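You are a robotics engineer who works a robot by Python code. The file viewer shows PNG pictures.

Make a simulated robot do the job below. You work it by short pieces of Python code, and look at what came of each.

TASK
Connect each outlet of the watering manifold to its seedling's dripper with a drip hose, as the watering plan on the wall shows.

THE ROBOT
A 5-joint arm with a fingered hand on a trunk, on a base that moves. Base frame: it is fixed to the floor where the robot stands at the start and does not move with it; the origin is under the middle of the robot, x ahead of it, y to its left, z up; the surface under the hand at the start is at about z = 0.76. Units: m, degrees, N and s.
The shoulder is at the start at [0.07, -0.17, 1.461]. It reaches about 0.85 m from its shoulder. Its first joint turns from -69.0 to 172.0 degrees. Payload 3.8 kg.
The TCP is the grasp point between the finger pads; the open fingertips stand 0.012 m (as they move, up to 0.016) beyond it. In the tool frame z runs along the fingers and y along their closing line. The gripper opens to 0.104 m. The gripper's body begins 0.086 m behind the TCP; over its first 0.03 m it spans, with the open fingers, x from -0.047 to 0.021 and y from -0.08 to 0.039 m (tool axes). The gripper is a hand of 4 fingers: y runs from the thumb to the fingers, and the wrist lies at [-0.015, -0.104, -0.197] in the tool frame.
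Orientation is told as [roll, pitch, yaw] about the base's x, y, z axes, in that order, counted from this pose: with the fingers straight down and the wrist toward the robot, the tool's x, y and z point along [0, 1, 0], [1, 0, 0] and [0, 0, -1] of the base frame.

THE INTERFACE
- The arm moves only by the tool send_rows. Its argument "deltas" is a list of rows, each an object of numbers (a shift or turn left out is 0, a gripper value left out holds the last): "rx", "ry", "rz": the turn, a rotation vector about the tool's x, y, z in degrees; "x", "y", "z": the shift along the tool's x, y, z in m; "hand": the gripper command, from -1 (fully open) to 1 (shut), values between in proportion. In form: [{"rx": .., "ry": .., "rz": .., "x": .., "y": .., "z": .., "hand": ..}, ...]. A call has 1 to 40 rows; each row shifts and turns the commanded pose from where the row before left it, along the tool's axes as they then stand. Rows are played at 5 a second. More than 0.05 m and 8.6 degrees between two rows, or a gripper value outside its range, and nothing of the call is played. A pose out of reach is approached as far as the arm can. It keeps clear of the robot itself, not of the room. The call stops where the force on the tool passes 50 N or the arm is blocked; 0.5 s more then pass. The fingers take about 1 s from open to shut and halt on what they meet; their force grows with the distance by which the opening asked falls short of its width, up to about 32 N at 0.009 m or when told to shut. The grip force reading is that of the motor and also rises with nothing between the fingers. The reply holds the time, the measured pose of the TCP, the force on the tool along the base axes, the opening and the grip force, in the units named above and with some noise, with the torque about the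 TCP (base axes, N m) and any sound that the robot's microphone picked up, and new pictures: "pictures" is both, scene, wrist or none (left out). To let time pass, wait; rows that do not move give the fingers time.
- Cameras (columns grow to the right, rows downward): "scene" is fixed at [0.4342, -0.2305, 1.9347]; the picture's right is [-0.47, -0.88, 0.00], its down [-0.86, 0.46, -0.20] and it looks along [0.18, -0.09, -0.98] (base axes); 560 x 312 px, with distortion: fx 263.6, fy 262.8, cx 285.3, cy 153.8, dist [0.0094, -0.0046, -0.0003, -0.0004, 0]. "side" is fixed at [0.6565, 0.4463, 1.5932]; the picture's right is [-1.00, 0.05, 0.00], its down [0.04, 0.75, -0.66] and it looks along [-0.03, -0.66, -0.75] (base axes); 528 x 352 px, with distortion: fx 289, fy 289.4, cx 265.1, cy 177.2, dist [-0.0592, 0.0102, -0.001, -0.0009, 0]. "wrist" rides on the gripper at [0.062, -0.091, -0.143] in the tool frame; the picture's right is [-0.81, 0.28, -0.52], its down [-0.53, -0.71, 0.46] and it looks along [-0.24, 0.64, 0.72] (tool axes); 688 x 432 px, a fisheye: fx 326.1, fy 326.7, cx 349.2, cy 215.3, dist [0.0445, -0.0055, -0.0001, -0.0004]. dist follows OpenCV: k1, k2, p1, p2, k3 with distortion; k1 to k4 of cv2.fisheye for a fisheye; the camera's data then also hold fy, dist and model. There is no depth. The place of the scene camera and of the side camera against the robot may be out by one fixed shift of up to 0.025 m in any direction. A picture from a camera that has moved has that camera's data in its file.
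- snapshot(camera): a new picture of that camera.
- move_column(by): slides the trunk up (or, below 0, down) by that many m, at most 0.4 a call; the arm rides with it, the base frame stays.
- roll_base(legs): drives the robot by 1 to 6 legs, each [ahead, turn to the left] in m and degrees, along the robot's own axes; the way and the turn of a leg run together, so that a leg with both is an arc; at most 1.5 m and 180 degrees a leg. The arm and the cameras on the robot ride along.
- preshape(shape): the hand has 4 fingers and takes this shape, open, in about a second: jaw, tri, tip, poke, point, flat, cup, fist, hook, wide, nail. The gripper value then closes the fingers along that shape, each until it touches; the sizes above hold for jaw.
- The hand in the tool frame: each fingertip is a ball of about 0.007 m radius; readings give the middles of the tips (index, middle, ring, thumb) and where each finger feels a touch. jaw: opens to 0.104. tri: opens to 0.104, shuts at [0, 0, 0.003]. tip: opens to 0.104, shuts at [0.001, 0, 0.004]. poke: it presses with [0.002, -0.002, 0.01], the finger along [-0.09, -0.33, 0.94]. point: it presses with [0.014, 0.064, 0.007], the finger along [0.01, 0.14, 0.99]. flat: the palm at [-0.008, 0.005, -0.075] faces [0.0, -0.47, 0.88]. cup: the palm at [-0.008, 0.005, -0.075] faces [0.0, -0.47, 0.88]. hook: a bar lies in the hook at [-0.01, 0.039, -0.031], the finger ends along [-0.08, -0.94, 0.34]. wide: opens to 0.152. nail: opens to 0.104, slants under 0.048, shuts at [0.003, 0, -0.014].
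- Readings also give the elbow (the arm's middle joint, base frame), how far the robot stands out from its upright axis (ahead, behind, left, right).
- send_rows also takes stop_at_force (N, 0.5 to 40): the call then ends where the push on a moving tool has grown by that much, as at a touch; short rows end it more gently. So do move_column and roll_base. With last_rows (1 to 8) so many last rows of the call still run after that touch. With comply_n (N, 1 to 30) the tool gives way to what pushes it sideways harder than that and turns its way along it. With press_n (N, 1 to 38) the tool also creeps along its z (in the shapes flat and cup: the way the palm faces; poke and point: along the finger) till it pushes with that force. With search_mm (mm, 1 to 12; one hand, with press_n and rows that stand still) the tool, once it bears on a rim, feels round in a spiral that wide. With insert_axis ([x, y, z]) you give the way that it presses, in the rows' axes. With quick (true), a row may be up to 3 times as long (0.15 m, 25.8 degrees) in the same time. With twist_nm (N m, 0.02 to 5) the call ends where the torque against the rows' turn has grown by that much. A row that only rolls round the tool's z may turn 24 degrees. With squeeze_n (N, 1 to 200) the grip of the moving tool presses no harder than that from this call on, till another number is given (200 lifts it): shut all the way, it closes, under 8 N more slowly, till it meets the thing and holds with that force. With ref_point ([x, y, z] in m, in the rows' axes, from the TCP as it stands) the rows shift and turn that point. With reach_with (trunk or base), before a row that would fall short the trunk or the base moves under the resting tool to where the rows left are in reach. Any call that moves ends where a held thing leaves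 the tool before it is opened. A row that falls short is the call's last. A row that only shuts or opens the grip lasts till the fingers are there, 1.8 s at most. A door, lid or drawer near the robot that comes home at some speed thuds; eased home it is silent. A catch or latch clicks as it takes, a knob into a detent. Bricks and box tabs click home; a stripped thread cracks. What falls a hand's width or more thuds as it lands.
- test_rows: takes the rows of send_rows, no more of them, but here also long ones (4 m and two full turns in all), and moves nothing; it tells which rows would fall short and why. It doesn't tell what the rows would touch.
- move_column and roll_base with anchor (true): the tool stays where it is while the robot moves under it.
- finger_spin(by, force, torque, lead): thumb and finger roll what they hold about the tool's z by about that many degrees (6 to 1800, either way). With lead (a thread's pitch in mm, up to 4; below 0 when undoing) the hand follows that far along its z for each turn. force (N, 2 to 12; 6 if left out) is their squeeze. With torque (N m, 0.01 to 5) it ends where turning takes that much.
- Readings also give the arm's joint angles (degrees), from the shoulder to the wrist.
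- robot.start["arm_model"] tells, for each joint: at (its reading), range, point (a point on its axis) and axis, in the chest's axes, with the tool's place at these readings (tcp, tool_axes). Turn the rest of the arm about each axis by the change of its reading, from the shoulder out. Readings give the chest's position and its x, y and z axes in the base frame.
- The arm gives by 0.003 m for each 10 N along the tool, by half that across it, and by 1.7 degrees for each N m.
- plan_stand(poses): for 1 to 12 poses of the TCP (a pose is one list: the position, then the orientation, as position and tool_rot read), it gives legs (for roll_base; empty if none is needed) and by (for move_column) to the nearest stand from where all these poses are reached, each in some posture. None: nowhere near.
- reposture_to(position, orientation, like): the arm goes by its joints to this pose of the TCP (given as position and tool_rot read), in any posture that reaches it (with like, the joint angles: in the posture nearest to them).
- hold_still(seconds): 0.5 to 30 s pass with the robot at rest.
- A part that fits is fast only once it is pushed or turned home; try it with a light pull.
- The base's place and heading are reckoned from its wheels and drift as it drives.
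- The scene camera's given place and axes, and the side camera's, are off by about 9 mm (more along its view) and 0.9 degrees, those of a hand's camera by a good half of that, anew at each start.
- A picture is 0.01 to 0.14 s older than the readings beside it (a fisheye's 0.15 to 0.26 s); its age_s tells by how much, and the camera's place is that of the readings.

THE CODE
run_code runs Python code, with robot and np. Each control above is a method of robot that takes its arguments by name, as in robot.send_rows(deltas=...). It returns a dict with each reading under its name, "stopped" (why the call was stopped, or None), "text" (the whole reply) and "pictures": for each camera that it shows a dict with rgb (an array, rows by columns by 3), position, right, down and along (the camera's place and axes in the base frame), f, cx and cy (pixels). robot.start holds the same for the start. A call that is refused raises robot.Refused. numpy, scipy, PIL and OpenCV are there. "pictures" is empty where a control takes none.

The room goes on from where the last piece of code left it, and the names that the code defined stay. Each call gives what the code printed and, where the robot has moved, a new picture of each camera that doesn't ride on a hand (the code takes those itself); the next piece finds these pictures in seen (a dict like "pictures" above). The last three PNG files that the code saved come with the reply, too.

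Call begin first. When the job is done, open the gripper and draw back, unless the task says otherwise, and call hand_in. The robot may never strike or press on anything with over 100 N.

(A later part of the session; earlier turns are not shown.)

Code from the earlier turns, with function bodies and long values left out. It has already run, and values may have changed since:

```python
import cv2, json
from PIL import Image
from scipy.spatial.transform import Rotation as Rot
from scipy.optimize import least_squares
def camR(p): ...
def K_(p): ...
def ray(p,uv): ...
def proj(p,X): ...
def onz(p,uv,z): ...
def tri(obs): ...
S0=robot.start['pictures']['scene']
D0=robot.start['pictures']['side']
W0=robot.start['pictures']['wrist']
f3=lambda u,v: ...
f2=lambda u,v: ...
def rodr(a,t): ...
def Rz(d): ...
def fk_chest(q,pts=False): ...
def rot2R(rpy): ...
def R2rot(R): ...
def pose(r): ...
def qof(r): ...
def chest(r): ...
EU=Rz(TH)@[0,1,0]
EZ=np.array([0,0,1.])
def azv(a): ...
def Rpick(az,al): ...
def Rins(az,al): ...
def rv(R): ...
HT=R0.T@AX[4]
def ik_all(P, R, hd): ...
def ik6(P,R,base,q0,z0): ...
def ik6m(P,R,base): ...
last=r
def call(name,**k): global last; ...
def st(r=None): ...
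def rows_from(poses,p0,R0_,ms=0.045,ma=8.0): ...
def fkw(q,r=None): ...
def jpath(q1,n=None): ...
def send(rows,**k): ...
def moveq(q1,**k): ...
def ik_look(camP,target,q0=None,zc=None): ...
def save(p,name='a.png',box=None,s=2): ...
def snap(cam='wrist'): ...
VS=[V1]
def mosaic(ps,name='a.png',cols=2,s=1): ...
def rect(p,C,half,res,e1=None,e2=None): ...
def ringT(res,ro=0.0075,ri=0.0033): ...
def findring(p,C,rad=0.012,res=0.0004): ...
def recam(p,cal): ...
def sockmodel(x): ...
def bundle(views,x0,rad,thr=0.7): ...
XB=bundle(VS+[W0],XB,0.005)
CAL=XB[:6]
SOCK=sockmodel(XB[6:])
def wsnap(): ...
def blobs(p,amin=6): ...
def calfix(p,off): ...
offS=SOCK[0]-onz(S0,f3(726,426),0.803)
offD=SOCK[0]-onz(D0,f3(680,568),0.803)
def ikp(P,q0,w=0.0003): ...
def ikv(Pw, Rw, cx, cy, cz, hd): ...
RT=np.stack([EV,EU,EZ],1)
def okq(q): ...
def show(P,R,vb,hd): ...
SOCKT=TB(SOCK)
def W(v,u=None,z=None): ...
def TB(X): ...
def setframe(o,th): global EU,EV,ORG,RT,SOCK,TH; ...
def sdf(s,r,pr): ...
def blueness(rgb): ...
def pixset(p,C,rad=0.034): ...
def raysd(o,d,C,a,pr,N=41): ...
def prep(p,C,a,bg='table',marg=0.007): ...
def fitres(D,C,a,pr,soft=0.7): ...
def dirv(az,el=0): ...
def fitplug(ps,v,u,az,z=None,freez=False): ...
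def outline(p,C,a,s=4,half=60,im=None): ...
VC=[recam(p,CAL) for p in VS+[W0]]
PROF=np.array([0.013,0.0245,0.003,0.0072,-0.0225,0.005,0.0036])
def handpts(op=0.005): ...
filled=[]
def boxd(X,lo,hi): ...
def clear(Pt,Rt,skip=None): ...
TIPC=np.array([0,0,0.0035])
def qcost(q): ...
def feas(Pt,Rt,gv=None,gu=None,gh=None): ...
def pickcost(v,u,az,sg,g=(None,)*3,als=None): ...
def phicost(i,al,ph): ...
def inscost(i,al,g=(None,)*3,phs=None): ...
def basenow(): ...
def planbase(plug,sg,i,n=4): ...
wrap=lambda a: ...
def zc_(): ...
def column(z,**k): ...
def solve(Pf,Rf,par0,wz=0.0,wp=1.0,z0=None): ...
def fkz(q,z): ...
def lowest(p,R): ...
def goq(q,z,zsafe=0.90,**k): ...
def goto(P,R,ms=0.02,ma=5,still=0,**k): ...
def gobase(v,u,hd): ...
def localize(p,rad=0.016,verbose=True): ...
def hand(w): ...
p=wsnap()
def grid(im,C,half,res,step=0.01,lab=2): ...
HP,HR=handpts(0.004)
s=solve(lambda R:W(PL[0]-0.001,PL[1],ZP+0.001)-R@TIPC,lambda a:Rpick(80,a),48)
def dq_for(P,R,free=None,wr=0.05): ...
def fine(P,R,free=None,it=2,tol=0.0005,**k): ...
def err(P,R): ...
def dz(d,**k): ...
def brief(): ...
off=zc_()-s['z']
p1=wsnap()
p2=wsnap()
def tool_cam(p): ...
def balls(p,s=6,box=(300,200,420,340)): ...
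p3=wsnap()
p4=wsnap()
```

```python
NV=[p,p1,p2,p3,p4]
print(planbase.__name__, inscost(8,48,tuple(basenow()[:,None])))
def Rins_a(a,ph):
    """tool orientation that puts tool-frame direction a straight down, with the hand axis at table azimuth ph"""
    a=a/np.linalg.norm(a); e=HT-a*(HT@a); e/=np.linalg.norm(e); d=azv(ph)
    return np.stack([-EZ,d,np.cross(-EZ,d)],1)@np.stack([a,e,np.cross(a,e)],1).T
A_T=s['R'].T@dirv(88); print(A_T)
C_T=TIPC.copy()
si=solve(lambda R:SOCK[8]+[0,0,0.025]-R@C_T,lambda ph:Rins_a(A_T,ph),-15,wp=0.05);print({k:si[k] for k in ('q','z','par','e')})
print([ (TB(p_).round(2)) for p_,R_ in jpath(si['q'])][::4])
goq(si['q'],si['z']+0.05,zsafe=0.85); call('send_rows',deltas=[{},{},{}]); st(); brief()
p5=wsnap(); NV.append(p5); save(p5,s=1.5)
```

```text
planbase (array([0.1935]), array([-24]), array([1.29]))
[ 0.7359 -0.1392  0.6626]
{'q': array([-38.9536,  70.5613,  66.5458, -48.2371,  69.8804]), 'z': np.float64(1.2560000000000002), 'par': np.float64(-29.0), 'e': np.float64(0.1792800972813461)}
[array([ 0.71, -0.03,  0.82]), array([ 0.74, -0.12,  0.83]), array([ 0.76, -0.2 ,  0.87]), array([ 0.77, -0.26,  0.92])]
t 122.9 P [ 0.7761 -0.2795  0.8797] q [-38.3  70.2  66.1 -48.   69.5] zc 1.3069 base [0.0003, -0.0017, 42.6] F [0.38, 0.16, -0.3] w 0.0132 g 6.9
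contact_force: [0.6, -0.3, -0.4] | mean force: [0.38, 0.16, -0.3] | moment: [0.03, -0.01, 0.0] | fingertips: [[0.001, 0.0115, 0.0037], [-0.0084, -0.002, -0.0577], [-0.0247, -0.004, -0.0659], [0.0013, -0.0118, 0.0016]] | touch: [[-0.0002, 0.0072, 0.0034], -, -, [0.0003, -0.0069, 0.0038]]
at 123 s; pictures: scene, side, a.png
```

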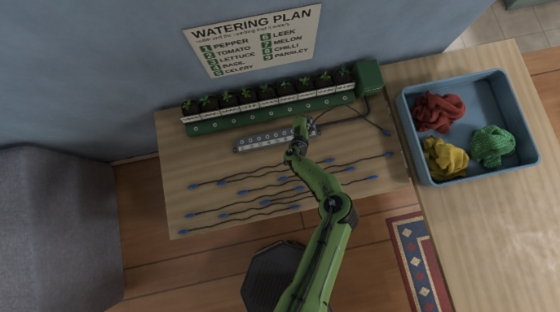

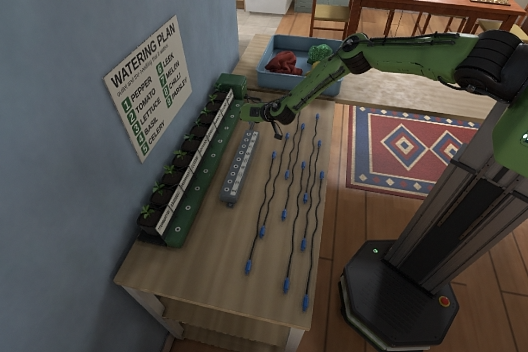

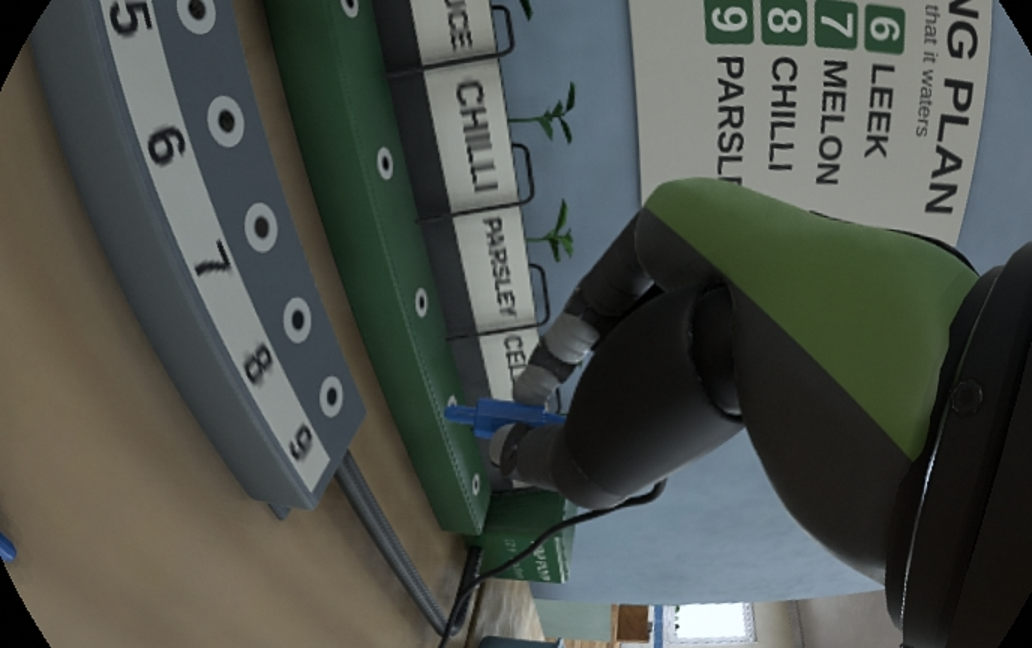

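```python
call('send_rows',deltas=[{'hand':1.0},{},{}],squeeze_n=200); st(); brief()
p6=wsnap(); NV.append(p6)
dz(-0.03); call('hold_still',seconds=0.6); p7=wsnap(); NV.append(p7)
def uncal(p,cal):
    q=dict(p); R=camR(p)@Rot.from_rotvec(cal[3:6]).as_matrix().T; q['position']=p['position']-R@cal[:3]; q['right'],q['down'],q['along']=R.T; return q
RAW_A=VS+[W0]; RAW_B=[uncal(x_,CAL) for x_ in NV]
tc=[tool_cam(x_) for x_ in RAW_A+RAW_B]; MP=np.mean([t['position'] for t in tc],0); MR=Rot.from_matrix([camR(t) for t in tc]).mean().as_matrix(); print(MP,MR.T)
SA=SOCKT@np.stack([Rz(-15.5)[:,0],Rz(-15.5)[:,1],EZ],1).T
obs=[]
for g,views,S in ((0,RAW_A,SA),(1,RAW_B,SOCK)):
    for x_ in views:
        pc=recam(x_,CAL)
        for i in range(18):
            if np.linalg.norm(S[i]-pc['position'])>0.5: continue
            uv,sc=findring(pc,S[i],0.012)
            if sc>0.8: obs.append((g,x_,i,uv))
def model(x):
    o=[]
    for k in (0,1):
        v,u,z,pit,ang=x[6+5*k:11+5*k]; o+=[[v+np.sin(ang)*pit*(i-4),u-np.cos(ang)*pit*(i-4),z] for i in range(9)]
    o=np.array(o); return o,[o@Rz(-15.5).T,o@Rz(-15.5+x[18]).T+[x[16],x[17],0]]
def f(x):
    _,S=model(x); return np.r_[np.concatenate([proj(recam(v_,x[:6]),S[g][i])-uv for g,v_,i,uv in obs]),x[:3]/0.005*.3,x[3:6]/0.009*.3]
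sb=least_squares(f,np.r_[XB,0,0,0],loss='soft_l1',f_scale=0.5,x_scale=0.01); print(sb.x, sb.fun[:-6].std(),len(obs))
print(np.sqrt(np.diag(np.linalg.inv(sb.jac.T@sb.jac)))*0.3)
res=sb.fun[:-6].reshape(-1,2)
for v_ in RAW_A+RAW_B:
    m=[j for j,o in enumerate(obs) if o[1] is v_]; print(len(m),res[m].mean(0).round(2),res[m].std(0).round(2),end=' ; ')
a=snap('scene');b=snap('side'); mosaic([a['rgb'][50:200,240:440],b['rgb'][50:200,170:370]],s=4)
```

```text
t 123.7 P [ 0.7764 -0.2788  0.8815] q [-38.3  70.2  66.1 -48.   69.4] zc 1.3069 base [0.0003, -0.0017, 42.6] F [-0.03, 0.25, -0.04] w 0.0116 g 14.7
contact_force: [-0.1, -0.4, -0.1] | mean force: [-0.03, 0.25, -0.04] | moment: [0.0, 0.0, 0.01] | fingertips: [[0.0014, 0.0097, 0.0031], [-0.0084, -0.002, -0.0577], [-0.0247, -0.004, -0.0659], [0.0003, -0.0106, 0.0017]] | touch: [[0.0006, 0.0056, 0.0037], -, -, [0.0, -0.0063, 0.0045]]
[ 0.062  -0.091  -0.1432] [[-0.8105  0.2749 -0.5172]
 [-0.5327 -0.713   0.4559]
 [-0.2434  0.645   0.7243]]
[-0.0012  0.0013  0.0094  0.0018  0.0016  0.0064  0.7862 -0.1291  0.7942  0.0382 -0.0009  0.8897 -0.1289  0.7946  0.0853  0.0002 -0.0011  0.0005  0.0577] 0.6955856751412018 102
[0.0002 0.0003 0.0002 0.0008 0.0006 0.0004 0.0003 0.0002 0.0002 0.     0.0007 0.0003 0.0002 0.0002 0.0001 0.0006 0.0003 0.0006 0.0402]
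12 [-0.05  0.18] [0.14 0.1 ] ; 7 [-0.03 -0.21] [0.18 0.13] ; 4 [ 0.76 -0.62] [0.11 0.31] ; 15 [-0.16  0.02] [0.07 0.13] ; 3 [0.19 0.51] [0.31 0.01] ; code24:29: RuntimeWarning: Mean of empty slice.
  m=[j for j,o in enumerate(obs) if o[1] is v_]; print(len(m),res[m].mean(0).round(2),res[m].std(0).round(2),end=' ; ')
numpy/_core/_methods.py:136: RuntimeWarning: invalid value encountered in divide
  ret = um.true_divide(
numpy/_core/_methods.py:222: RuntimeWarning: Degrees of freedom <= 0 for slice
  ret = _var(a, axis=axis, dtype=dtype, out=out, ddof=ddof,
numpy/_core/_methods.py:180: RuntimeWarning: invalid value encountered in divide
  arrmean = um.true_divide(arrmean, div, out=arrmean,
numpy/_core/_methods.py:211: RuntimeWarning: invalid value encountered in divide
  ret = um.true_divide(
0 [nan nan] [nan nan] ; 3 [0.56 0.55] [0.16 0.05] ; 10 [-0.79  0.59] [1.16 0.19] ; 12 [ 0.07 -0.09] [0.39 0.19] ; 12 [-0.21 -0.01] [0.38 0.2 ] ; 8 [ 0.48 -1.07] [0.18 0.23] ; 6 [-0.25  0.23] [0.19 0.4 ] ; 6 [-0.19  0.22] [0.2 0.4] ; 4 [ 3.03 -1.37] [0.41 0.12] ;
at 126 s; pictures: scene, side, a.png
```

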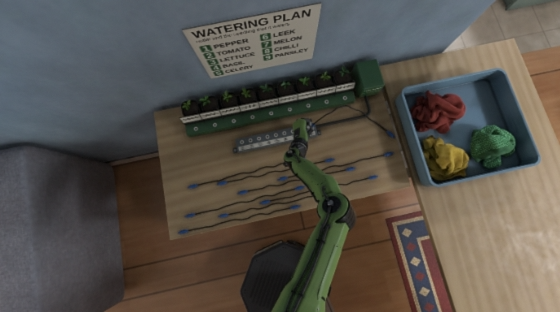

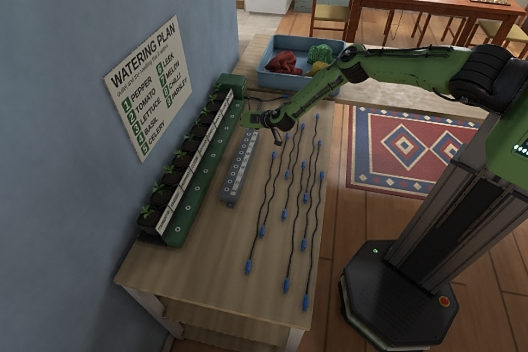

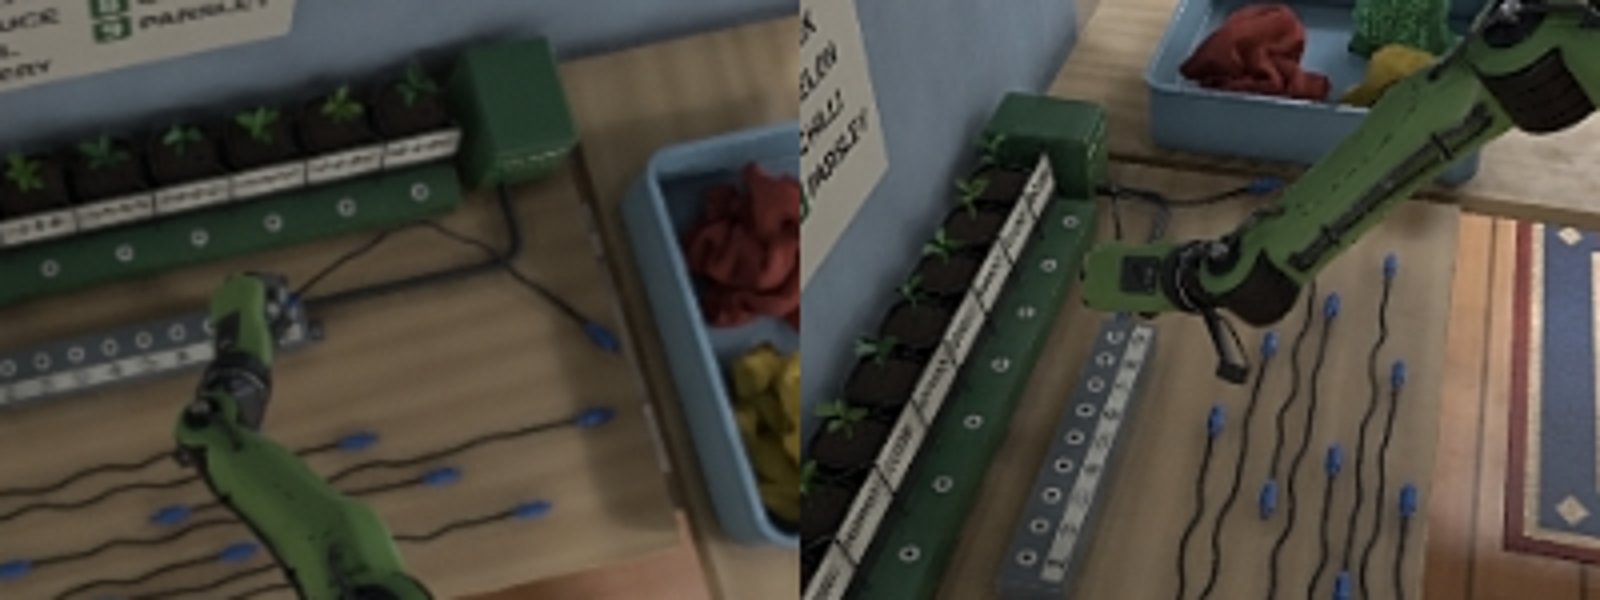

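```python
import warnings; warnings.filterwarnings('ignore')
ALLV=RAW_A+RAW_B; obs=[]
for k,x_ in enumerate(ALLV):
    g=int(k>=len(RAW_A)); S=(SA,SOCK)[g]; pc=recam(x_,CAL)
    for i in range(18):
        if np.linalg.norm(S[i]-pc['position'])>0.65: continue
        uv,sc=findring(pc,S[i],0.012)
        if sc>0.78: obs.append((g,k,i,uv))
def toolcam(cal):
    q={k:W0[k] for k in ('f','fy','cx','cy','dist','model')}; q['position']=MP; q['right'],q['down'],q['along']=MR.T; return recam(q,cal)
FT=[((0.0002,0.0181,0.0035),(288/5+299.5,262/5+199.5)),((-0.0003,-0.0195,0.0025),(175/5+299.5,545/5+199.5)),((-0.0003,0.0206,0.0044),(293/5+299.5,248/5+199.5)),((0.0001,-0.0227,0.0035),(172/5+299.5,575/5+199.5))]
# lying plugs seen in known views (pixel of fitted centre), known height 0.767
PO=[]
for k,g in ((3,(0.6559,-0.2111)),(5,(0.6559,-0.2111))): PO.append((k,proj(VC[k],np.array([g[0],g[1],0.7718])@Rz(-15.5).T)))
nV=len(ALLV)
def f(x,full=False):
    _,S=model(x); pcs=[]
    for k,v_ in enumerate(ALLV):
        q=recam(v_,x[:6]); q['position']=q['position']+x[21+3*k:24+3*k]; pcs.append(q)
    t=toolcam(x[:6])
    r1=np.concatenate([proj(pcs[k],S[g][i])-uv for g,k,i,uv in obs])/0.2
    r2=np.concatenate([proj(t,np.array(c))-uv for c,uv in FT])/1.8
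    r3=np.concatenate([proj(pcs[k],np.array([x[19],x[20],0.767])@Rz(-15.5).T)-uv for k,uv in PO])/0.7
    if full: return r1*.2,r2*1.8,r3*.7
    return np.r_[r1,r2,r3,x[:3]/0.005,x[3:6]/0.009,x[21:]/0.0007]
sb=least_squares(f,np.r_[XB,0,0,0,0.656,-0.211,np.zeros(3*nV)],loss='soft_l1',x_scale=0.01); print(sb.x[:21]); print((sb.x[21:].reshape(-1,3)*1000).round(1).T)
r1,r2,r3=f(sb.x,True); print(r1.std(),r2,r3); print(np.sqrt(np.diag(np.linalg.inv(sb.jac.T@sb.jac)))[:16])
```

```text
[-0.0001  0.0019  0.008   0.0004  0.0015  0.0063  0.783  -0.1286  0.7963  0.038   0.0002  0.886  -0.1284  0.7962  0.085   0.0003 -0.0006 -0.0004  0.0409
  0.6606 -0.2111]
[[ 0.2 -0.1 -0.7  0.  -0.2  1.  -0.7  1.9 -0.7 -0.6 -0.2  0.2  0.3  0.6]
 [ 1.1  1.4 -0.5 -0.2  0.  -1.7  0.   0.6  0.5  0.8 -0.3 -0.7 -0.7 -0.1]
 [-0.4  0.7 -0.5  0.  -0.7  0.1 -0.1 -0.8  1.5  1.5  1.9 -1.  -0.9  1.5]]
0.08220845172499572 [-0.5097 -0.8296  4.6178  0.8521 -0.5244 -0.415   1.7267  0.5174] [ 0.089  -0.3294 -0.2676 -0.4313]
[0.0004 0.0004 0.0007 0.0006 0.0005 0.0006 0.0009 0.0005 0.0008 0.0001 0.0009 0.0011 0.0005 0.0008 0.0002 0.0008]
at 126 s; pictures: none, as the robot has not moved
```

```python
CAL=sb.x[:6].copy(); SOCKT=model(sb.x)[0]; ZP=0.767; ZS=0.7962
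setframe((0,0),-15.5); CS=calfix(S0,offS);CD=calfix(D0,offD); RT0=RT.copy()
setframe(sb.x[16:18],-15.5+sb.x[18])
TCAM=toolcam(CAL)
def tview(p): q=dict(TCAM); q['rgb']=p['rgb']; return q
def cpose(p):
    """tool pose implied by a (corrected) wrist picture"""
    R=camR(p)@camR(TCAM).T; return p['position']-R@TCAM['position'],R
k=len(RAW_A)+2; pp=recam(ALLV[k],CAL); pp['position']=pp['position']+sb.x[21+3*k:24+3*k]
x,e=fitplug([pp],0.709,-0.01,90); print(x,e)
D=prep(pp,W(x[0],x[1],x[3]),dirv(x[2]),marg=0.004)
def g(y):
    y=y-100; return fitres(D,W(x[0]+y[0]/1e3,x[1]+y[1]/1e3,ZP),dirv(x[2]+y[2]),PROF+np.r_[y[3:7],0,y[7],0]/1e3,0.5)
s_=least_squares(g,np.full(8,100.),diff_step=3e-4); y=s_.x-100; print(y,PROF+np.r_[y[3:7],0,y[7],0]/1e3,np.sqrt(np.mean(s_.fun**2)))
def adir(al,sk): return np.array([np.sin(np.radians(al))*np.cos(np.radians(sk)),np.sin(np.radians(sk)),np.cos(np.radians(al))*np.cos(np.radians(sk))])
def fithand(p,al,sk=0,C=None,ssk=3.0):
    t=tview(p); C=TIPC if C is None else C; x=np.r_[C*1e3,al,sk]; x0=x.copy()
    for marg,soft in ((0.01,2),(0.005,1),(0.003,0.6)):
        D=list(prep(t,x[:3]/1e3,adir(*x[3:]),bg='any',marg=marg)); b=D[4]
        def f(y):
            y=y-100; C=y[:3]/1e3; a=adir(*y[3:]); m=1/(1+np.exp(np.clip(raysd(D[0],D[1],C,a,PROF)/(soft*D[3]),-30,30)))
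            occ=occl(D[0],D[1]); w=np.where(occ&(m>D[2]),0,1)
            off=C-TIPC; perp=off-a*(off@a)
            return np.r_[(m-D[2])*w/0.5,off[1]/0.0005,np.linalg.norm(perp)/0.002,(y[4]-sk)/ssk]
        s=least_squares(f,x+100,diff_step=3e-4,max_nfev=15); x=s.x-100
    return x[:3]/1e3,x[3],x[4],np.sqrt(np.mean(s.fun[:-3]**2))*.5
_hp,_hr=handpts(-0.003)
def occl(o,d,_c={}):
    if _c.get('d') is not d:
        k=np.arange(15,30); X=_hp[k]-o; t=d@X.T; dist=np.sqrt(np.maximum((X**2).sum(1)[None]-t**2,0))
        _c['d']=d;_c['m']=(dist<_hr[k]+0.0035).any(1)
    return _c['m']
out=[outline(pp,W(x[0],x[1],x[3]),dirv(x[2]),3,55)]
for v_ in (p3,p4,p5,p7):
    C,al,sk,e=fithand(v_,48,-5,ssk=10); print(C,al,sk,e); out.append(outline(tview(v_),C,adir(al,sk),3,55))
mosaic(out,cols=5)
```

```text
18 [ 0.0049  0.0085  0.0156 -0.0085 -0.0051 -0.0082] 0.0614941713528976
18 [ 0.0053  0.0087  0.0156 -0.0084 -0.0055 -0.0082] 0.055648927578584875
18 [ 0.002   0.0111 -0.0018 -0.0044 -0.0014  0.0028] 0.08402284810289805
18 [ 0.002   0.0109 -0.0018 -0.0046 -0.0014  0.0028] 0.0831625959465392
[ 0.7069 -0.0095 90.4584  0.767   0.    ] 0.13033362751494393
[ 0.0036  0.6717  0.1394 -0.6312 -1.1833 -0.0648 -0.1142 -0.0791] [ 0.0124  0.0233  0.0029  0.0071 -0.0225  0.0049  0.0036] 0.12988800004944887
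[-0.0007  0.0008  0.0116] 44.469509983178455 -5.867040486918526 0.08249552882121813
[-0.0001  0.0001  0.0104] 45.59870624825351 -4.508758044721617 0.08175988890209987
[ 0.0011 -0.0002  0.0101] 53.879856479098436 -4.604399938206313 0.07913426856382358
[ 0.0008 -0.0008  0.0114] 60.44808197327265 -1.1539215443998216 0.13422609029082314
at 126 s; pictures: a.png
```

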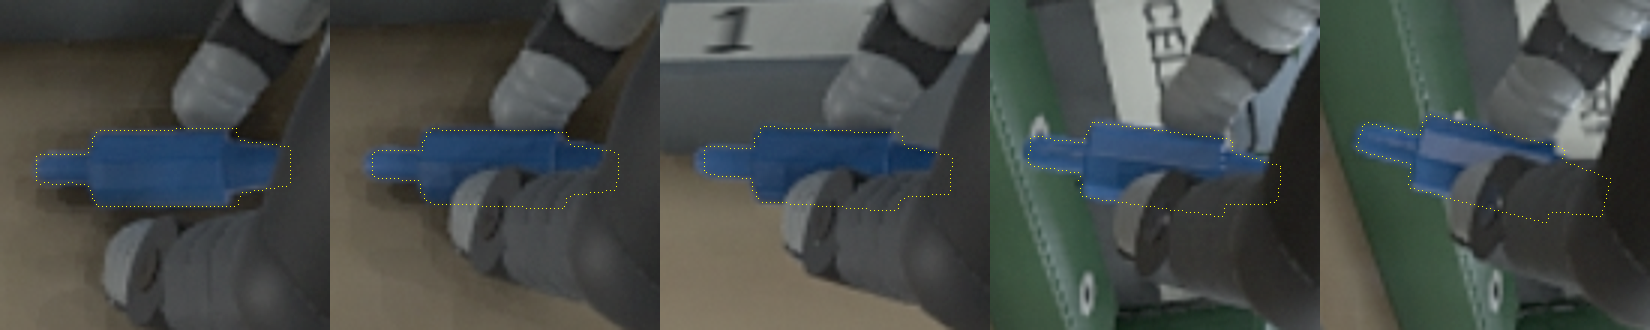

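```python
PROF=np.array([0.0125,0.024,0.0029,0.0069,-0.0225,0.0049,0.0036])
out=[]
def crop(p,s=4,box=(280,235,400,325)):
    im=np.array(Image.fromarray(p['rgb']).crop(box).resize(((box[2]-box[0])*s,(box[3]-box[1])*s),Image.BICUBIC)); return (255*(im/255.)**0.7).astype(np.uint8)
vs=[p5,p6,p7]
for i in range(3):
    call('hold_still',seconds=2); vs.append(wsnap())
for v_ in vs:
    C,al,sk,e=fithand(v_,55,-3,ssk=3); print(v_['r']['time'],C,round(al,1),round(sk,1),round(e,3),v_['r']['width']); out.append(crop(v_))
brief(); mosaic(out,cols=3)
```

```text
122.9 [ 0.0018 -0.0004  0.0098] 53.7 -5.2 0.073 0.0132
123.7 [ 0.0015 -0.0012  0.0108] 59.1 -1.6 0.136 0.0116
126.1 [ 0.0015 -0.001   0.011 ] 62.4 -3.0 0.134 0.011
128.1 [ 0.0015 -0.001   0.011 ] 62.3 -2.9 0.133 0.011
130.1 [ 0.0015 -0.001   0.011 ] 62.4 -2.9 0.134 0.011
132.1 [ 0.0015 -0.001   0.0109] 62.3 -2.8 0.134 0.011
contact_force: [0.0, 0.5, 0.5] | mean force: [0.02, 0.14, -0.29] | moment: [0.03, 0.02, -0.02] | fingertips: [[0.0015, 0.0088, 0.0027], [-0.0084, -0.002, -0.0577], [-0.0247, -0.004, -0.0659], [0.0003, -0.0106, 0.0017]] | touch: [[0.0005, 0.0046, 0.0044], -, -, [-0.0004, -0.0057, 0.0043]]
at 132 s; pictures: scene, side, a.png
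```

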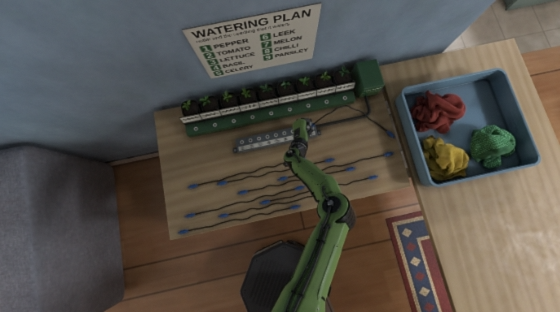

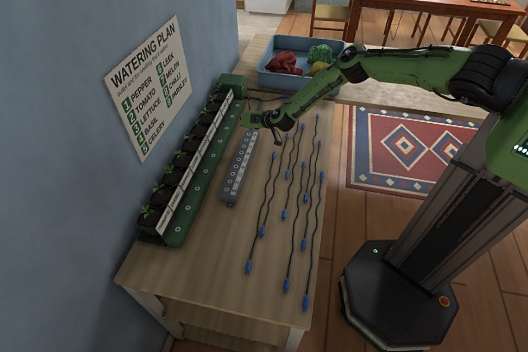

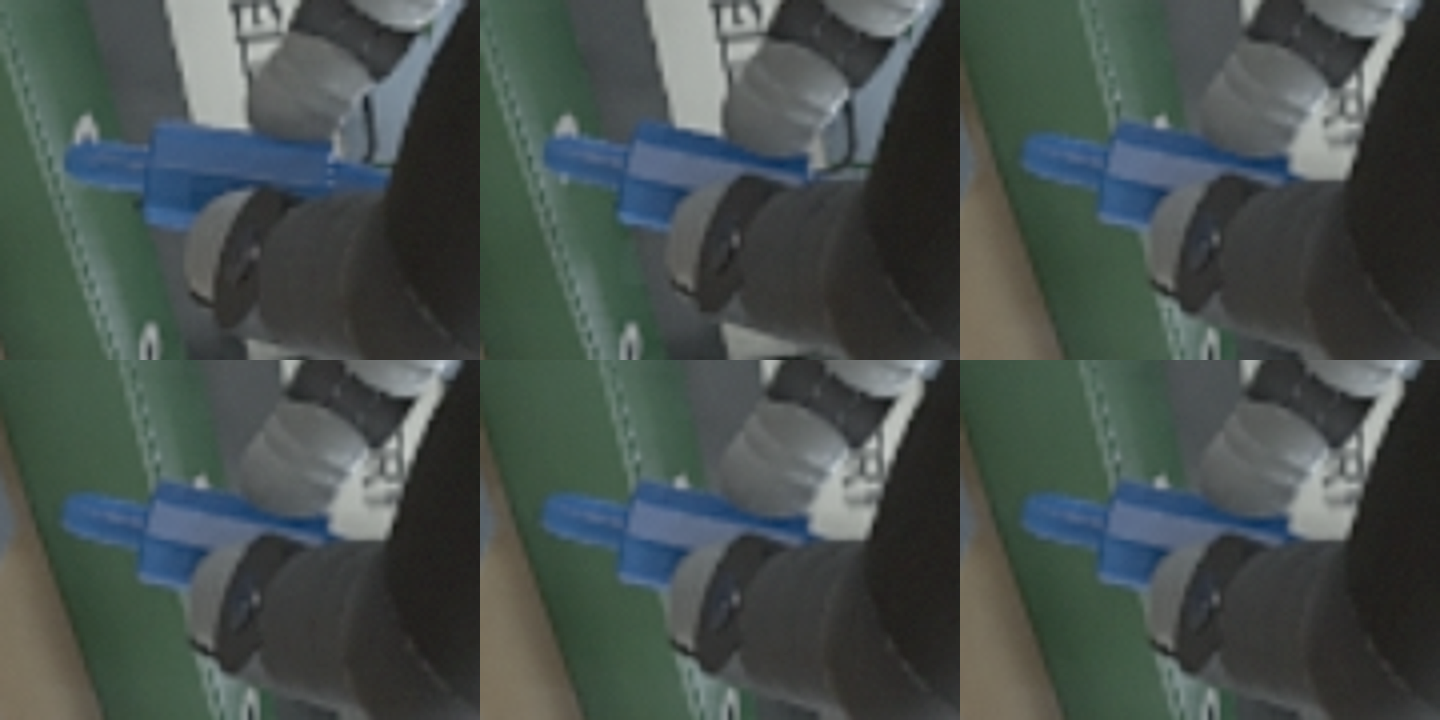

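```python
def clear(Pt,Rt,skip=None):
    X=Pt+HP@Rt.T; hard=[boxd(X,(0.923,-0.515,0),(1.1,0.26,0.857)),boxd(X,(0.94,-0.515,0),(1.1,0.26,0.92)),boxd(X,(0.865,-0.63,0),(1.1,-0.515,0.875)),boxd(X,(0.3,-1.2,0),(0.92,-0.68,0.88)),X[:,2]-0.76]; soft=[np.full(len(X),.1)]
    for i in filled:
        if i==skip: continue
        s=SOCKT[i]; dh=np.hypot(X[:,0]-s[0],X[:,1]-s[1])
        hard.append(np.hypot(dh,np.maximum(X[:,2]-0.826,0))-0.0072); soft.append(np.hypot(dh,np.maximum(X[:,2]-0.858,0))-0.003)
    return (np.min(hard,0)-HR).min(),(np.min(soft,0)-HR).min()
def pnp(p,rad=0.007,verbose=False):
    obs=[]
    for i in range(18):
        if i in filled or np.linalg.norm(SOCK[i]-p['position'])>0.5: continue
        uv,sc=findring(p,SOCK[i],rad)
        if sc>0.8: obs.append((i,uv))
    if not obs: return p,[]
    R=camR(p)
    def mk(x): return recam(p,np.r_[R.T@x[:3]/1e3,R.T@np.radians(x[3:])])
    s=least_squares(lambda x:np.r_[np.concatenate([proj(mk(x),SOCK[i])-uv for i,uv in obs])/0.15,x[:3]/[2,2,0.9],x[3:]/[.1,.1,.2]],np.zeros(6),loss='soft_l1')
    if verbose: print('pnp',[o[0] for o in obs],s.x.round(2),(s.fun[:-6].std()*.15).round(2))
    return mk(s.x),[o[0] for o in obs]
def nudge(dp,pt,drot=np.zeros(3),free=EZ,wr=0.03,**k):
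    """shift tool point pt by dp (world) and turn by drot (world rotvec), within the arm's 5 joints"""
    q0=qof(last); p0,R0_=fkw(q0); Rt=Rot.from_rotvec(drot).as_matrix()@R0_
    def f(d):
        p,R=fkw(q0+d); e=rv(R@Rt.T)
        if free is not None: e=e-0.9*free*(e@free)
        return np.r_[p+R@pt-(p0+R0_@pt+dp),e*wr]*1000
    d=least_squares(f,np.zeros(5)).x; n=int(max(1,np.ceil(np.linalg.norm(dp)/k.pop('ms',0.008)),np.ceil(np.abs(d).max()/2.5)))
    return send(rows_from([fkw(q0+d*t) for t in np.linspace(0,1,n+1)[1:]],p0,R0_)+[{}]*k.pop('still',2),**k)
HELD=dict(C=C,al=al,sk=sk)
def measure(i,verbose=True,ssk=2.5):
    p=wsnap(); pc,ids=pnp(p,verbose=verbose); C,al,sk,e=fithand(p,HELD['al'],HELD.get('sk0',0),HELD['C'],ssk=ssk); HELD.update(C=C,al=al,sk=sk)
    P,R=cpose(pc); a=adir(al,sk); tip=P+R@(C+a*PROF[1]); aw=R@a
    d=(tip-SOCK[i])@RT*1000; tl=np.degrees((aw@RT)[:2])
    if verbose: print(f'held C {(C*1e3).round(1)} al {al:.1f} sk {sk:.1f} e {e:.2f} | tip-socket mm {d.round(1)} tilt {tl.round(1)}')
    return dict(p=pc,tip=tip,aw=aw,d=d,pt=C+a*PROF[1],a=a,P=P,R=R,ids=ids)
def mview(m,i,s=4,half=50):
    p=m['p']; im=outline(p,m['P']+m['R']@HELD['C'],m['aw'],s,half); c=proj(p,m['P']+m['R']@HELD['C']); o=np.array([int(c[0])-half,int(c[1])-half])
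    uv=(proj(p,SOCK[i])-o+.5)*s; cv2.drawMarker(im,tuple(uv.astype(int)),(255,0,0),0,10,1); return im
a=adir(al,sk); pt=C+a*PROF[1]
si=solve(lambda R:SOCK[8]+[0,0,0.012]-R@pt,lambda ph:Rins_a(a,ph),-20,wp=0.05);print({k:si[k] for k in ('q','z','par','e')},clear(TB(si['P'])-[0,0,0.023],RT.T@si['R']))
goq(si['q'],si['z']+0.01,zsafe=0.83); call('send_rows',deltas=[{},{}])
m=measure(8); out=[mview(m,8)]
nudge(SOCK[8]+[0,0,0.008]-m['tip'],m['pt'],np.cross(m['aw'],-EZ)); m=measure(8); out.append(mview(m,8)); st()
mosaic(out)
```

```text
{'q': array([-37.1486,  72.9037,  71.1395, -60.8438,  55.7684]), 'z': np.float64(1.2200000000000002), 'par': np.float64(-34.0), 'e': np.float64(0.15588739824011016)} (np.float64(0.046399566131628774), np.float64(0.05500000000000001))
pnp [5, 6, 7, 8, 14, 15] [-0.27  0.59  0.1  -0.02  0.    0.11] 0.06
held C [ 1.8 -0.8 11.6] al 58.9 sk -2.3 e 0.14 | tip-socket mm [ 0.5 -4.  25.5] tilt [ 1.8 -3.7]
pnp [5, 6, 7, 8, 14] [ 0.41  1.2  -0.45 -0.15 -0.1   0.05] 0.11
held C [ 2.2 -1.1 11.1] al 61.6 sk 1.5 e 0.13 | tip-socket mm [-0.3  2.2  7.7] tilt [2.8 3.9]
t 137.1 P [ 0.7795 -0.2723  0.8353] q [-42.1  74.4  71.2 -54.2  61.3] zc 1.2318 base [0.0003, -0.0017, 42.6] F [0.16, -0.13, -0.35] w 0.0103 g 14.9
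at 137 s; pictures: scene, side, a.png
```

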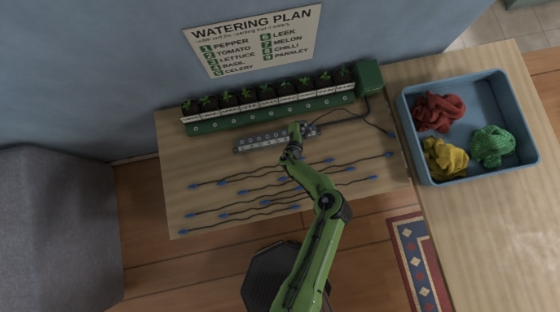

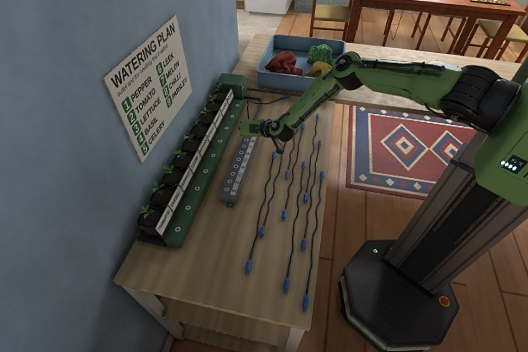

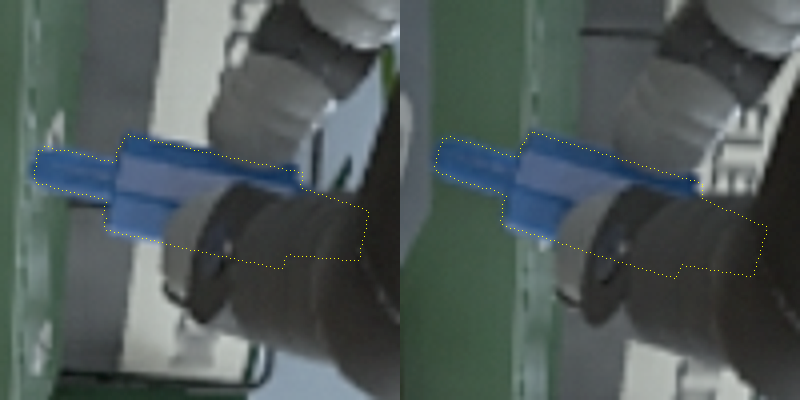

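```python
def mview(m,i,s=4,half=50):
    p=m['p']; Cw=m['P']+m['R']@HELD['C']; c=proj(p,m['tip']); x0,y0=int(c[0])-half+10,int(c[1])-half
    im=np.array(Image.fromarray(p['rgb']).crop((x0,y0,x0+2*half,y0+2*half)).resize((2*half*s,)*2,Image.BICUBIC)); im=(255*(im/255.)**0.7).astype(np.uint8)
    gx,gy=np.meshgrid(np.arange(0,2*half*s,2),np.arange(0,2*half*s,2)); uv=np.c_[(gx.ravel()+.5)/s-.5+x0,(gy.ravel()+.5)/s-.5+y0]
    mm=raysd(p['position'],ray(p,uv),Cw,m['aw'],PROF,25).reshape(gx.shape)<0
    for cc in cv2.findContours(mm.astype(np.uint8),cv2.RETR_EXTERNAL,cv2.CHAIN_APPROX_NONE)[0]:
        for pt in cc[::3,0]: im[pt[1]*2,pt[0]*2]=(255,255,0)
    uv=(proj(p,SOCK[i])-[x0,y0]+.5)*s; cv2.drawMarker(im,tuple(uv.astype(int)),(255,0,0),0,10,1); return im
nudge(SOCK[8]+[0,0,0.004]-m['tip'],m['pt'],0.5*np.cross(m['aw'],-EZ)); m=measure(8); out=[mview(m,8)]
d=SOCK[8]-m['tip']; d[2]=0
if np.linalg.norm(d)>0.0007: nudge(d,m['pt']); m=measure(8); out.append(mview(m,8))
dz(-0.009,stop_at_force=2.0); call('hold_still',seconds=0.5); st(); brief(); m=measure(8); out.append(mview(m,8))
mosaic(out,cols=3)
```

```text
pnp [5, 6, 7, 8, 14] [-0.74  0.57 -0.06  0.05 -0.28  0.12] 0.06
held C [ 2.2 -1.  11.3] al 62.0 sk 1.6 e 0.13 | tip-socket mm [1.5 0.5 3.7] tilt [1.4 2.3]
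pnp [5, 6, 7, 8, 14] [-0.29 -0.08 -0.37 -0.05 -0.16  0.25] 0.1
held C [ 2.1 -1.1 11.1] al 61.4 sk 1.4 e 0.13 | tip-socket mm [-0.2 -0.7  4.9] tilt [1.4 1.4]
STOPPED move_column the force on the tool changed by as much as was asked; the commanded pose is now the measured one
t 141.4 P [ 0.7802 -0.2745  0.827 ] q [-36.5  71.5  69.2 -55.4  53.4] zc 1.2246 base [0.0003, -0.0017, 42.6] F [0.34, 0.0, 0.51] w 0.0096 g 14.8
contact_force: [0.4, -1.0, 0.8] | mean force: [0.34, 0.0, 0.51] | moment: [0.03, -0.01, 0.01] | fingertips: [[0.0009, 0.0084, 0.0032], [-0.0084, -0.002, -0.0577], [-0.0247, -0.004, -0.0659], [0.0014, -0.0109, 0.0023]] | touch: [[0.0, 0.0049, 0.0036], -, -, [0.0002, -0.006, 0.0049]]
pnp [5, 6, 7] [ 1.13 -0.79 -0.08 -0.15  0.02  0.05] 0.08
held C [ 1.  -1.3 11.1] al 56.6 sk -0.7 e 0.12 | tip-socket mm [ 0.5 -4.  -0.3] tilt [ 0.8 -3.9]
at 141 s; pictures: scene, side, a.png
```

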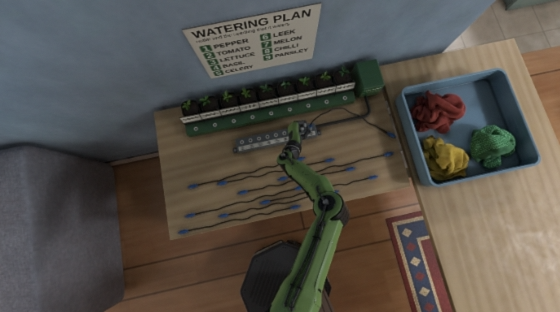

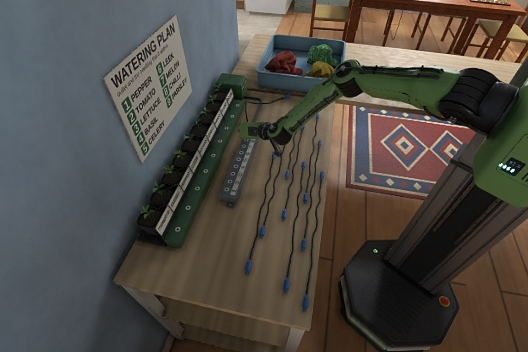

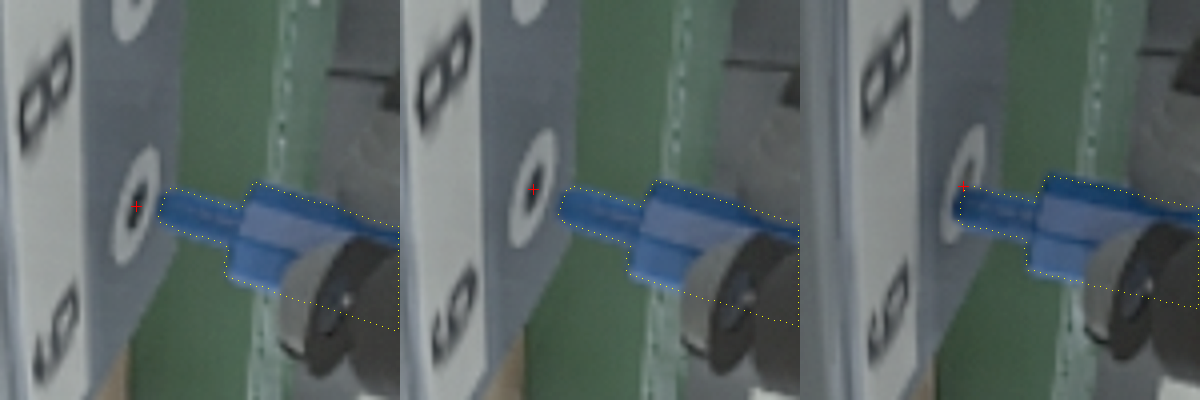

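```python
def F(sec=0.5):
    call('hold_still',seconds=sec); return np.array(last['mean force'])
def viewdir(m,i):
    d=SOCK[i]-m['p']['position']; d[2]=0; return d/np.linalg.norm(d)
dz(0.003); call('send_rows',deltas=[{'hand':1.0},{}],squeeze_n=20); st()
m=measure(8); out=[]
def center(i,m,off,h=0.002,it=3,tol=0.0005,rot=0.0):
    for k in range(it):
        d=SOCK[i]+off+[0,0,h]-m['tip']
        if np.linalg.norm(d[:2])<tol and abs(d[2])<0.0012 and k>0: break
        nudge(d,m['pt'],rot*np.cross(m['aw'],-EZ) if k==0 else np.zeros(3)); m=measure(i,False)
    print('centered',m['d'].round(1),'al %.1f sk %.1f'%(HELD['al'],HELD['sk']),'tilt',np.degrees((m['aw']@RT)[:2]).round(1)); return m
def peck(i,m,depth=0.004,fmax=1.0):
    f0=F(); z0=last['position'][2]; n=int(np.ceil((m['d'][2]/1e3+depth)/0.001)); log=[]
    for k in range(n):
        nudge(np.array([0,0,-0.001]),m['pt'],still=3); f=np.array(last['mean force'])-f0; log.append((f@RT).round(1).tolist())
        if f[2]>fmax: break
    m=measure(i,False); print(log,'->',m['d'].round(1),'al %.1f sk %.1f'%(HELD['al'],HELD['sk']),last['width']); return m
vd=viewdir(m,8); print(vd@RT)
m=center(8,m,0*vd); out.append(mview(m,8)); m=peck(8,m); out.append(mview(m,8)); mosaic(out)
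```

```text
t 142.8 P [ 0.7804 -0.2742  0.8284] q [-36.3  71.3  69.  -55.3  53.1] zc 1.2295 base [0.0003, -0.0017, 42.6] F [-0.04, 0.04, -0.26] w 0.0092 g 10.1
pnp [5, 6, 7, 14] [ 0.79  0.28 -0.04 -0.16 -0.17  0.11] 0.08
held C [ 1.7 -1.2 11.2] al 60.2 sk -0.5 e 0.13 | tip-socket mm [ 0.2 -2.1  1.7] tilt [ 0.  -0.3]
[ 0.726  -0.6877  0.    ]
centered [-0.1  0.1  1.7] al 60.2 sk -0.8 tilt [-0.4 -0.4]
[[0.1, -0.4, 0.1], [-0.1, -0.2, 1.3]] -> [1.7 2.2 0. ] al 62.0 sk 2.7 0.0084
at 147 s; pictures: scene, side, a.png
```

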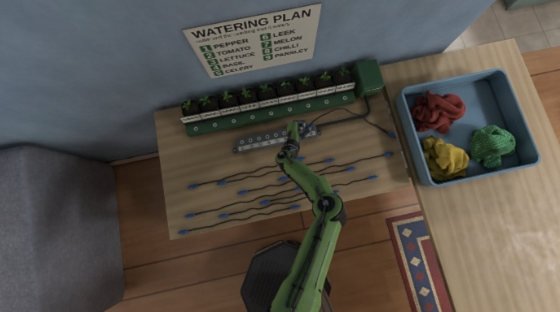

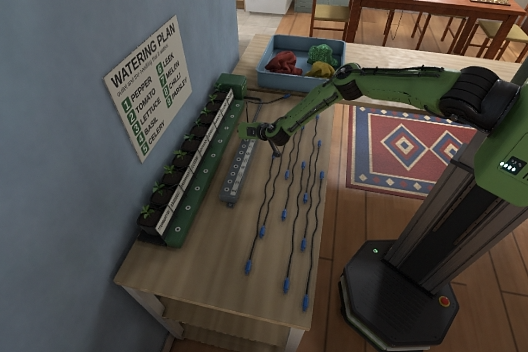

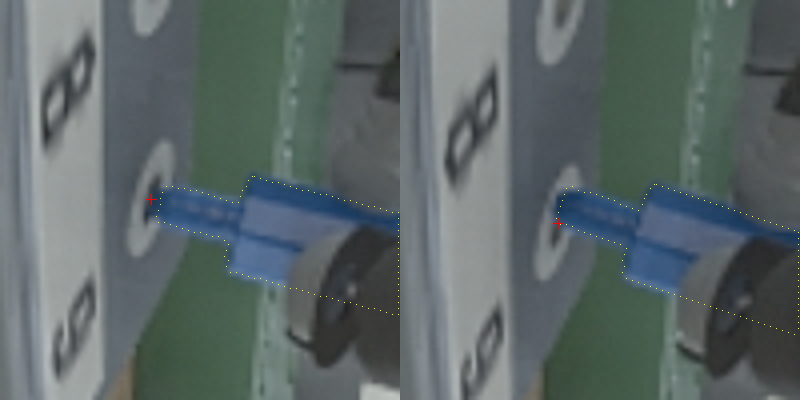

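```python
def rep(tag):
    m=measure(8,False); print(tag,'tool',(TB(m['P'])*1e3).round(1),'read',(TB(last['position'])*1e3).round(1),'q',qof(last),'tip',m['d'].round(1),'al %.1f sk %.1f'%(HELD['al'],HELD['sk']),last['width']); return m
m=rep('now')
dz(0.005);F();m=rep('col +5')
for k in range(2):
    nudge(np.array([0,0,0.001]),m['pt'],still=3); m=rep('arm +1')
for k in range(2):
    nudge(np.array([0,0,-0.001]),m['pt'],still=3); m=rep('arm -1')
dz(-0.001);F();m=rep('col -1')
dz(-0.001);F();m=rep('col -1')
for sgn in (-1,-1,1):
    nudge(sgn*0.001*EU,m['pt'],still=3); m=rep('u %d'%sgn)
brief(); save(crop(m['p'],6),s=1)
```

```text
now tool [ 782.4 -270.3  827.5] read [ 781.2 -271.1  826.9] q [-32.4  69.6  67.7 -56.4  49.6] tip [1.8 2.2 0. ] al 62.0 sk 2.7 0.0084
col +5 tool [ 781.5 -270.8  832.5] read [ 781.5 -271.2  832.5] q [-32.   69.2  67.4 -56.   49.2] tip [-0.4  2.6  4.6] al 64.9 sk 0.6 0.0071
arm +1 tool [ 781.  -270.6  834.4] read [ 781.4 -271.8  833.7] q [-33.3  69.8  67.9 -55.8  50.4] tip [-0.5  2.7  6.5] al 65.0 sk 0.8 0.0071
arm +1 tool [ 781.  -270.9  834.6] read [ 781.7 -272.1  835. ] q [-34.4  70.4  68.5 -55.5  51.4] tip [-0.6  2.7  6.7] al 65.2 sk 0.7 0.0071
arm -1 tool [ 781.2 -271.3  833. ] read [ 781.4 -270.6  833.8] q [-33.3  69.8  67.9 -55.7  50.5] tip [-0.4  2.   5.1] al 65.0 sk 0.8 0.0071
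arm -1 tool [ 781.4 -271.5  832.5] read [ 781.5 -270.8  833.3] q [-32.4  69.4  67.5 -55.9  49.8] tip [-0.4  1.4  4.5] al 64.8 sk 0.3 0.0063
col -1 tool [ 781.2 -271.2  831.9] read [ 782.3 -272.8  831.8] q [-32.3  69.3  67.4 -55.9  49.6] tip [-0.7  1.5  3.7] al 64.5 sk 0.2 0.0063
col -1 tool [ 781.2 -271.3  830.8] read [ 781.7 -271.7  831.4] q [-31.9  69.   67.1 -55.7  49.3] tip [-0.9  1.6  2.7] al 64.5 sk 0.3 0.0063
u -1 tool [ 781.4 -272.6  830.4] read [ 781.1 -272.2  829.8] q [-32.1  69.1  67.  -55.5  49.4] tip [-0.6  0.2  2.3] al 64.4 sk 0.2 0.0063
u -1 tool [ 781.4 -273.9  830.2] read [ 781.7 -274.8  830.2] q [-32.2  69.1  66.9 -55.3  49.6] tip [-0.6 -1.2  2.1] al 64.4 sk 0.3 0.0063
u 1 tool [ 781.1 -271.7  831.3] read [ 781.1 -272.3  831.4] q [-32.1  69.1  67.2 -55.7  49.5] tip [-0.7  0.9  3.1] al 64.7 sk 0.3 0.0063
contact_force: [-0.3, -1.0, 0.0] | mean force: [-0.05, 0.05, -0.37] | moment: [0.0, -0.01, 0.02] | fingertips: [[0.0016, 0.0089, 0.0039], [-0.0084, -0.002, -0.0577], [-0.0247, -0.004, -0.0659], [0.0016, -0.0111, 0.0028]] | touch: [[0.0009, 0.005, 0.0047], -, -, [0.0008, -0.0058, 0.005]]
at 157 s; pictures: scene, side, a.png
```

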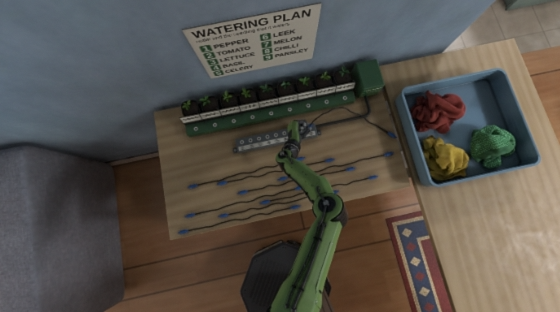

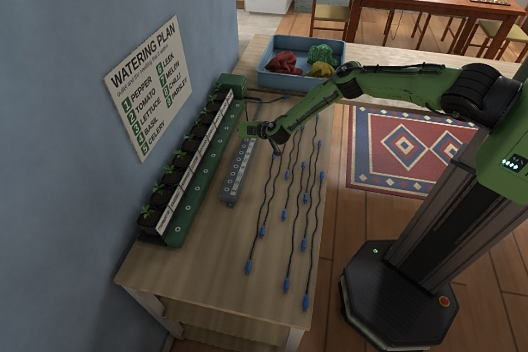

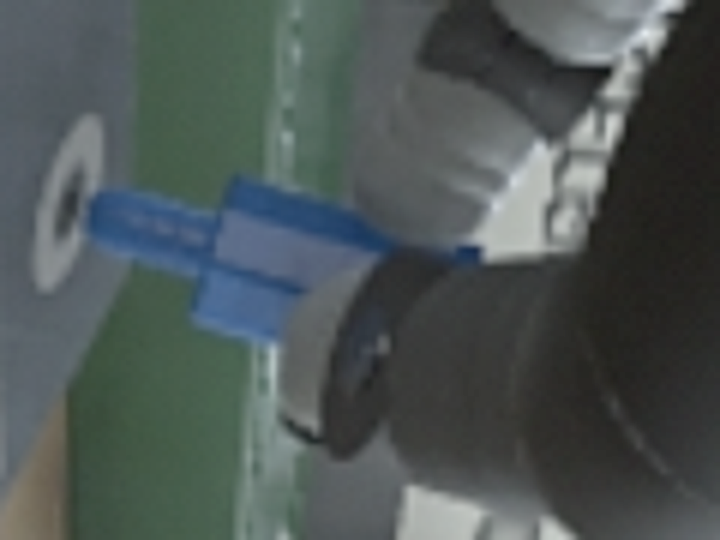

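```python
def peck(i,m,depth=0.003,fmax=0.9):
    f0=F(); n=int(np.ceil((m['d'][2]/1e3+depth)/0.001)); log=[]
    for k in range(n):
        dz(-0.001); f=F()-f0; log.append((f@RT).round(1).tolist())
        if f[2]>fmax: break
    m=measure(i,False); print('  ',log,'->',m['d'].round(1),'al %.1f sk %.1f'%(HELD['al'],HELD['sk'])); return m
out=[]
for D in (0,0.002,-0.002,0.004):
    m=center(8,m,D*vd,h=0.0015); m=peck(8,m); out.append(mview(m,8,3))
    if m['d'][2]<-1.8: break
    dz(0.003);F();m=measure(8,False)
mosaic(out,cols=4)
```

```text
centered [0.  0.3 1.4] al 64.7 sk 0.5 tilt [-0.4  4.5]
   [[0.4, 0.2, 0.0], [0.7, -0.4, 0.6], [0.3, 0.1, 2.2]] -> [ 0.3  0.5 -0.2] al 65.0 sk 2.0
STOPPED move_column the held thing left the tool; the commanded pose is now the measured one
STOPPED send_rows stopped in row 4: the force on the tool passed its limit at 52 N (the readings are from after the stop); the commanded pose is now the measured one
STOPPED send_rows stopped in row 5: the force on the tool passed its limit at 54 N (the readings are from after the stop); the commanded pose is now the measured one
centered [10.3  0.7 37.4] al 92.0 sk -0.3 tilt [-10.7  30.7]
   [[0.6, -0.5, 2.2]] -> [11.1  1.8 43.4] al 86.1 sk -0.1
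STOPPED send_rows stopped in row 5: the force on the tool passed its limit at 52 N (the readings are from after the stop); the commanded pose is now the measured one
STOPPED send_rows stopped in row 5: the force on the tool passed its limit at 52 N (the readings are from after the stop); the commanded pose is now the measured one
STOPPED send_rows stopped in row 5: the force on the tool passed its limit at 51 N (the readings are from after the stop); the commanded pose is now the measured one
centered [17.2  2.5 48.5] al 81.5 sk -0.3 tilt [-10.   20.9]
   [[-0.4, 0.4, 0.9], [0.9, 0.3, 2.6]] -> [17.4  2.4 47.5] al 82.0 sk -0.3
STOPPED send_rows stopped in row 5: the force on the tool passed its limit at 52 N (the readings are from after the stop); the commanded pose is now the measured one
STOPPED send_rows stopped in row 5: the force on the tool passed its limit at 52 N (the readings are from after the stop); the commanded pose is now the measured one
STOPPED send_rows stopped in row 5: the force on the tool passed its limit at 52 N (the readings are from after the stop); the commanded pose is now the measured one
centered [25.9  5.9 44.8] al 75.9 sk -0.1 tilt [-9.1 16. ]
   [[-0.3, -1.1, 2.1]] -> [26.   6.8 42.9] al 75.7 sk 0.0
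at 220 s; hardest force stop 54 N; pictures: scene, side, a.png
```

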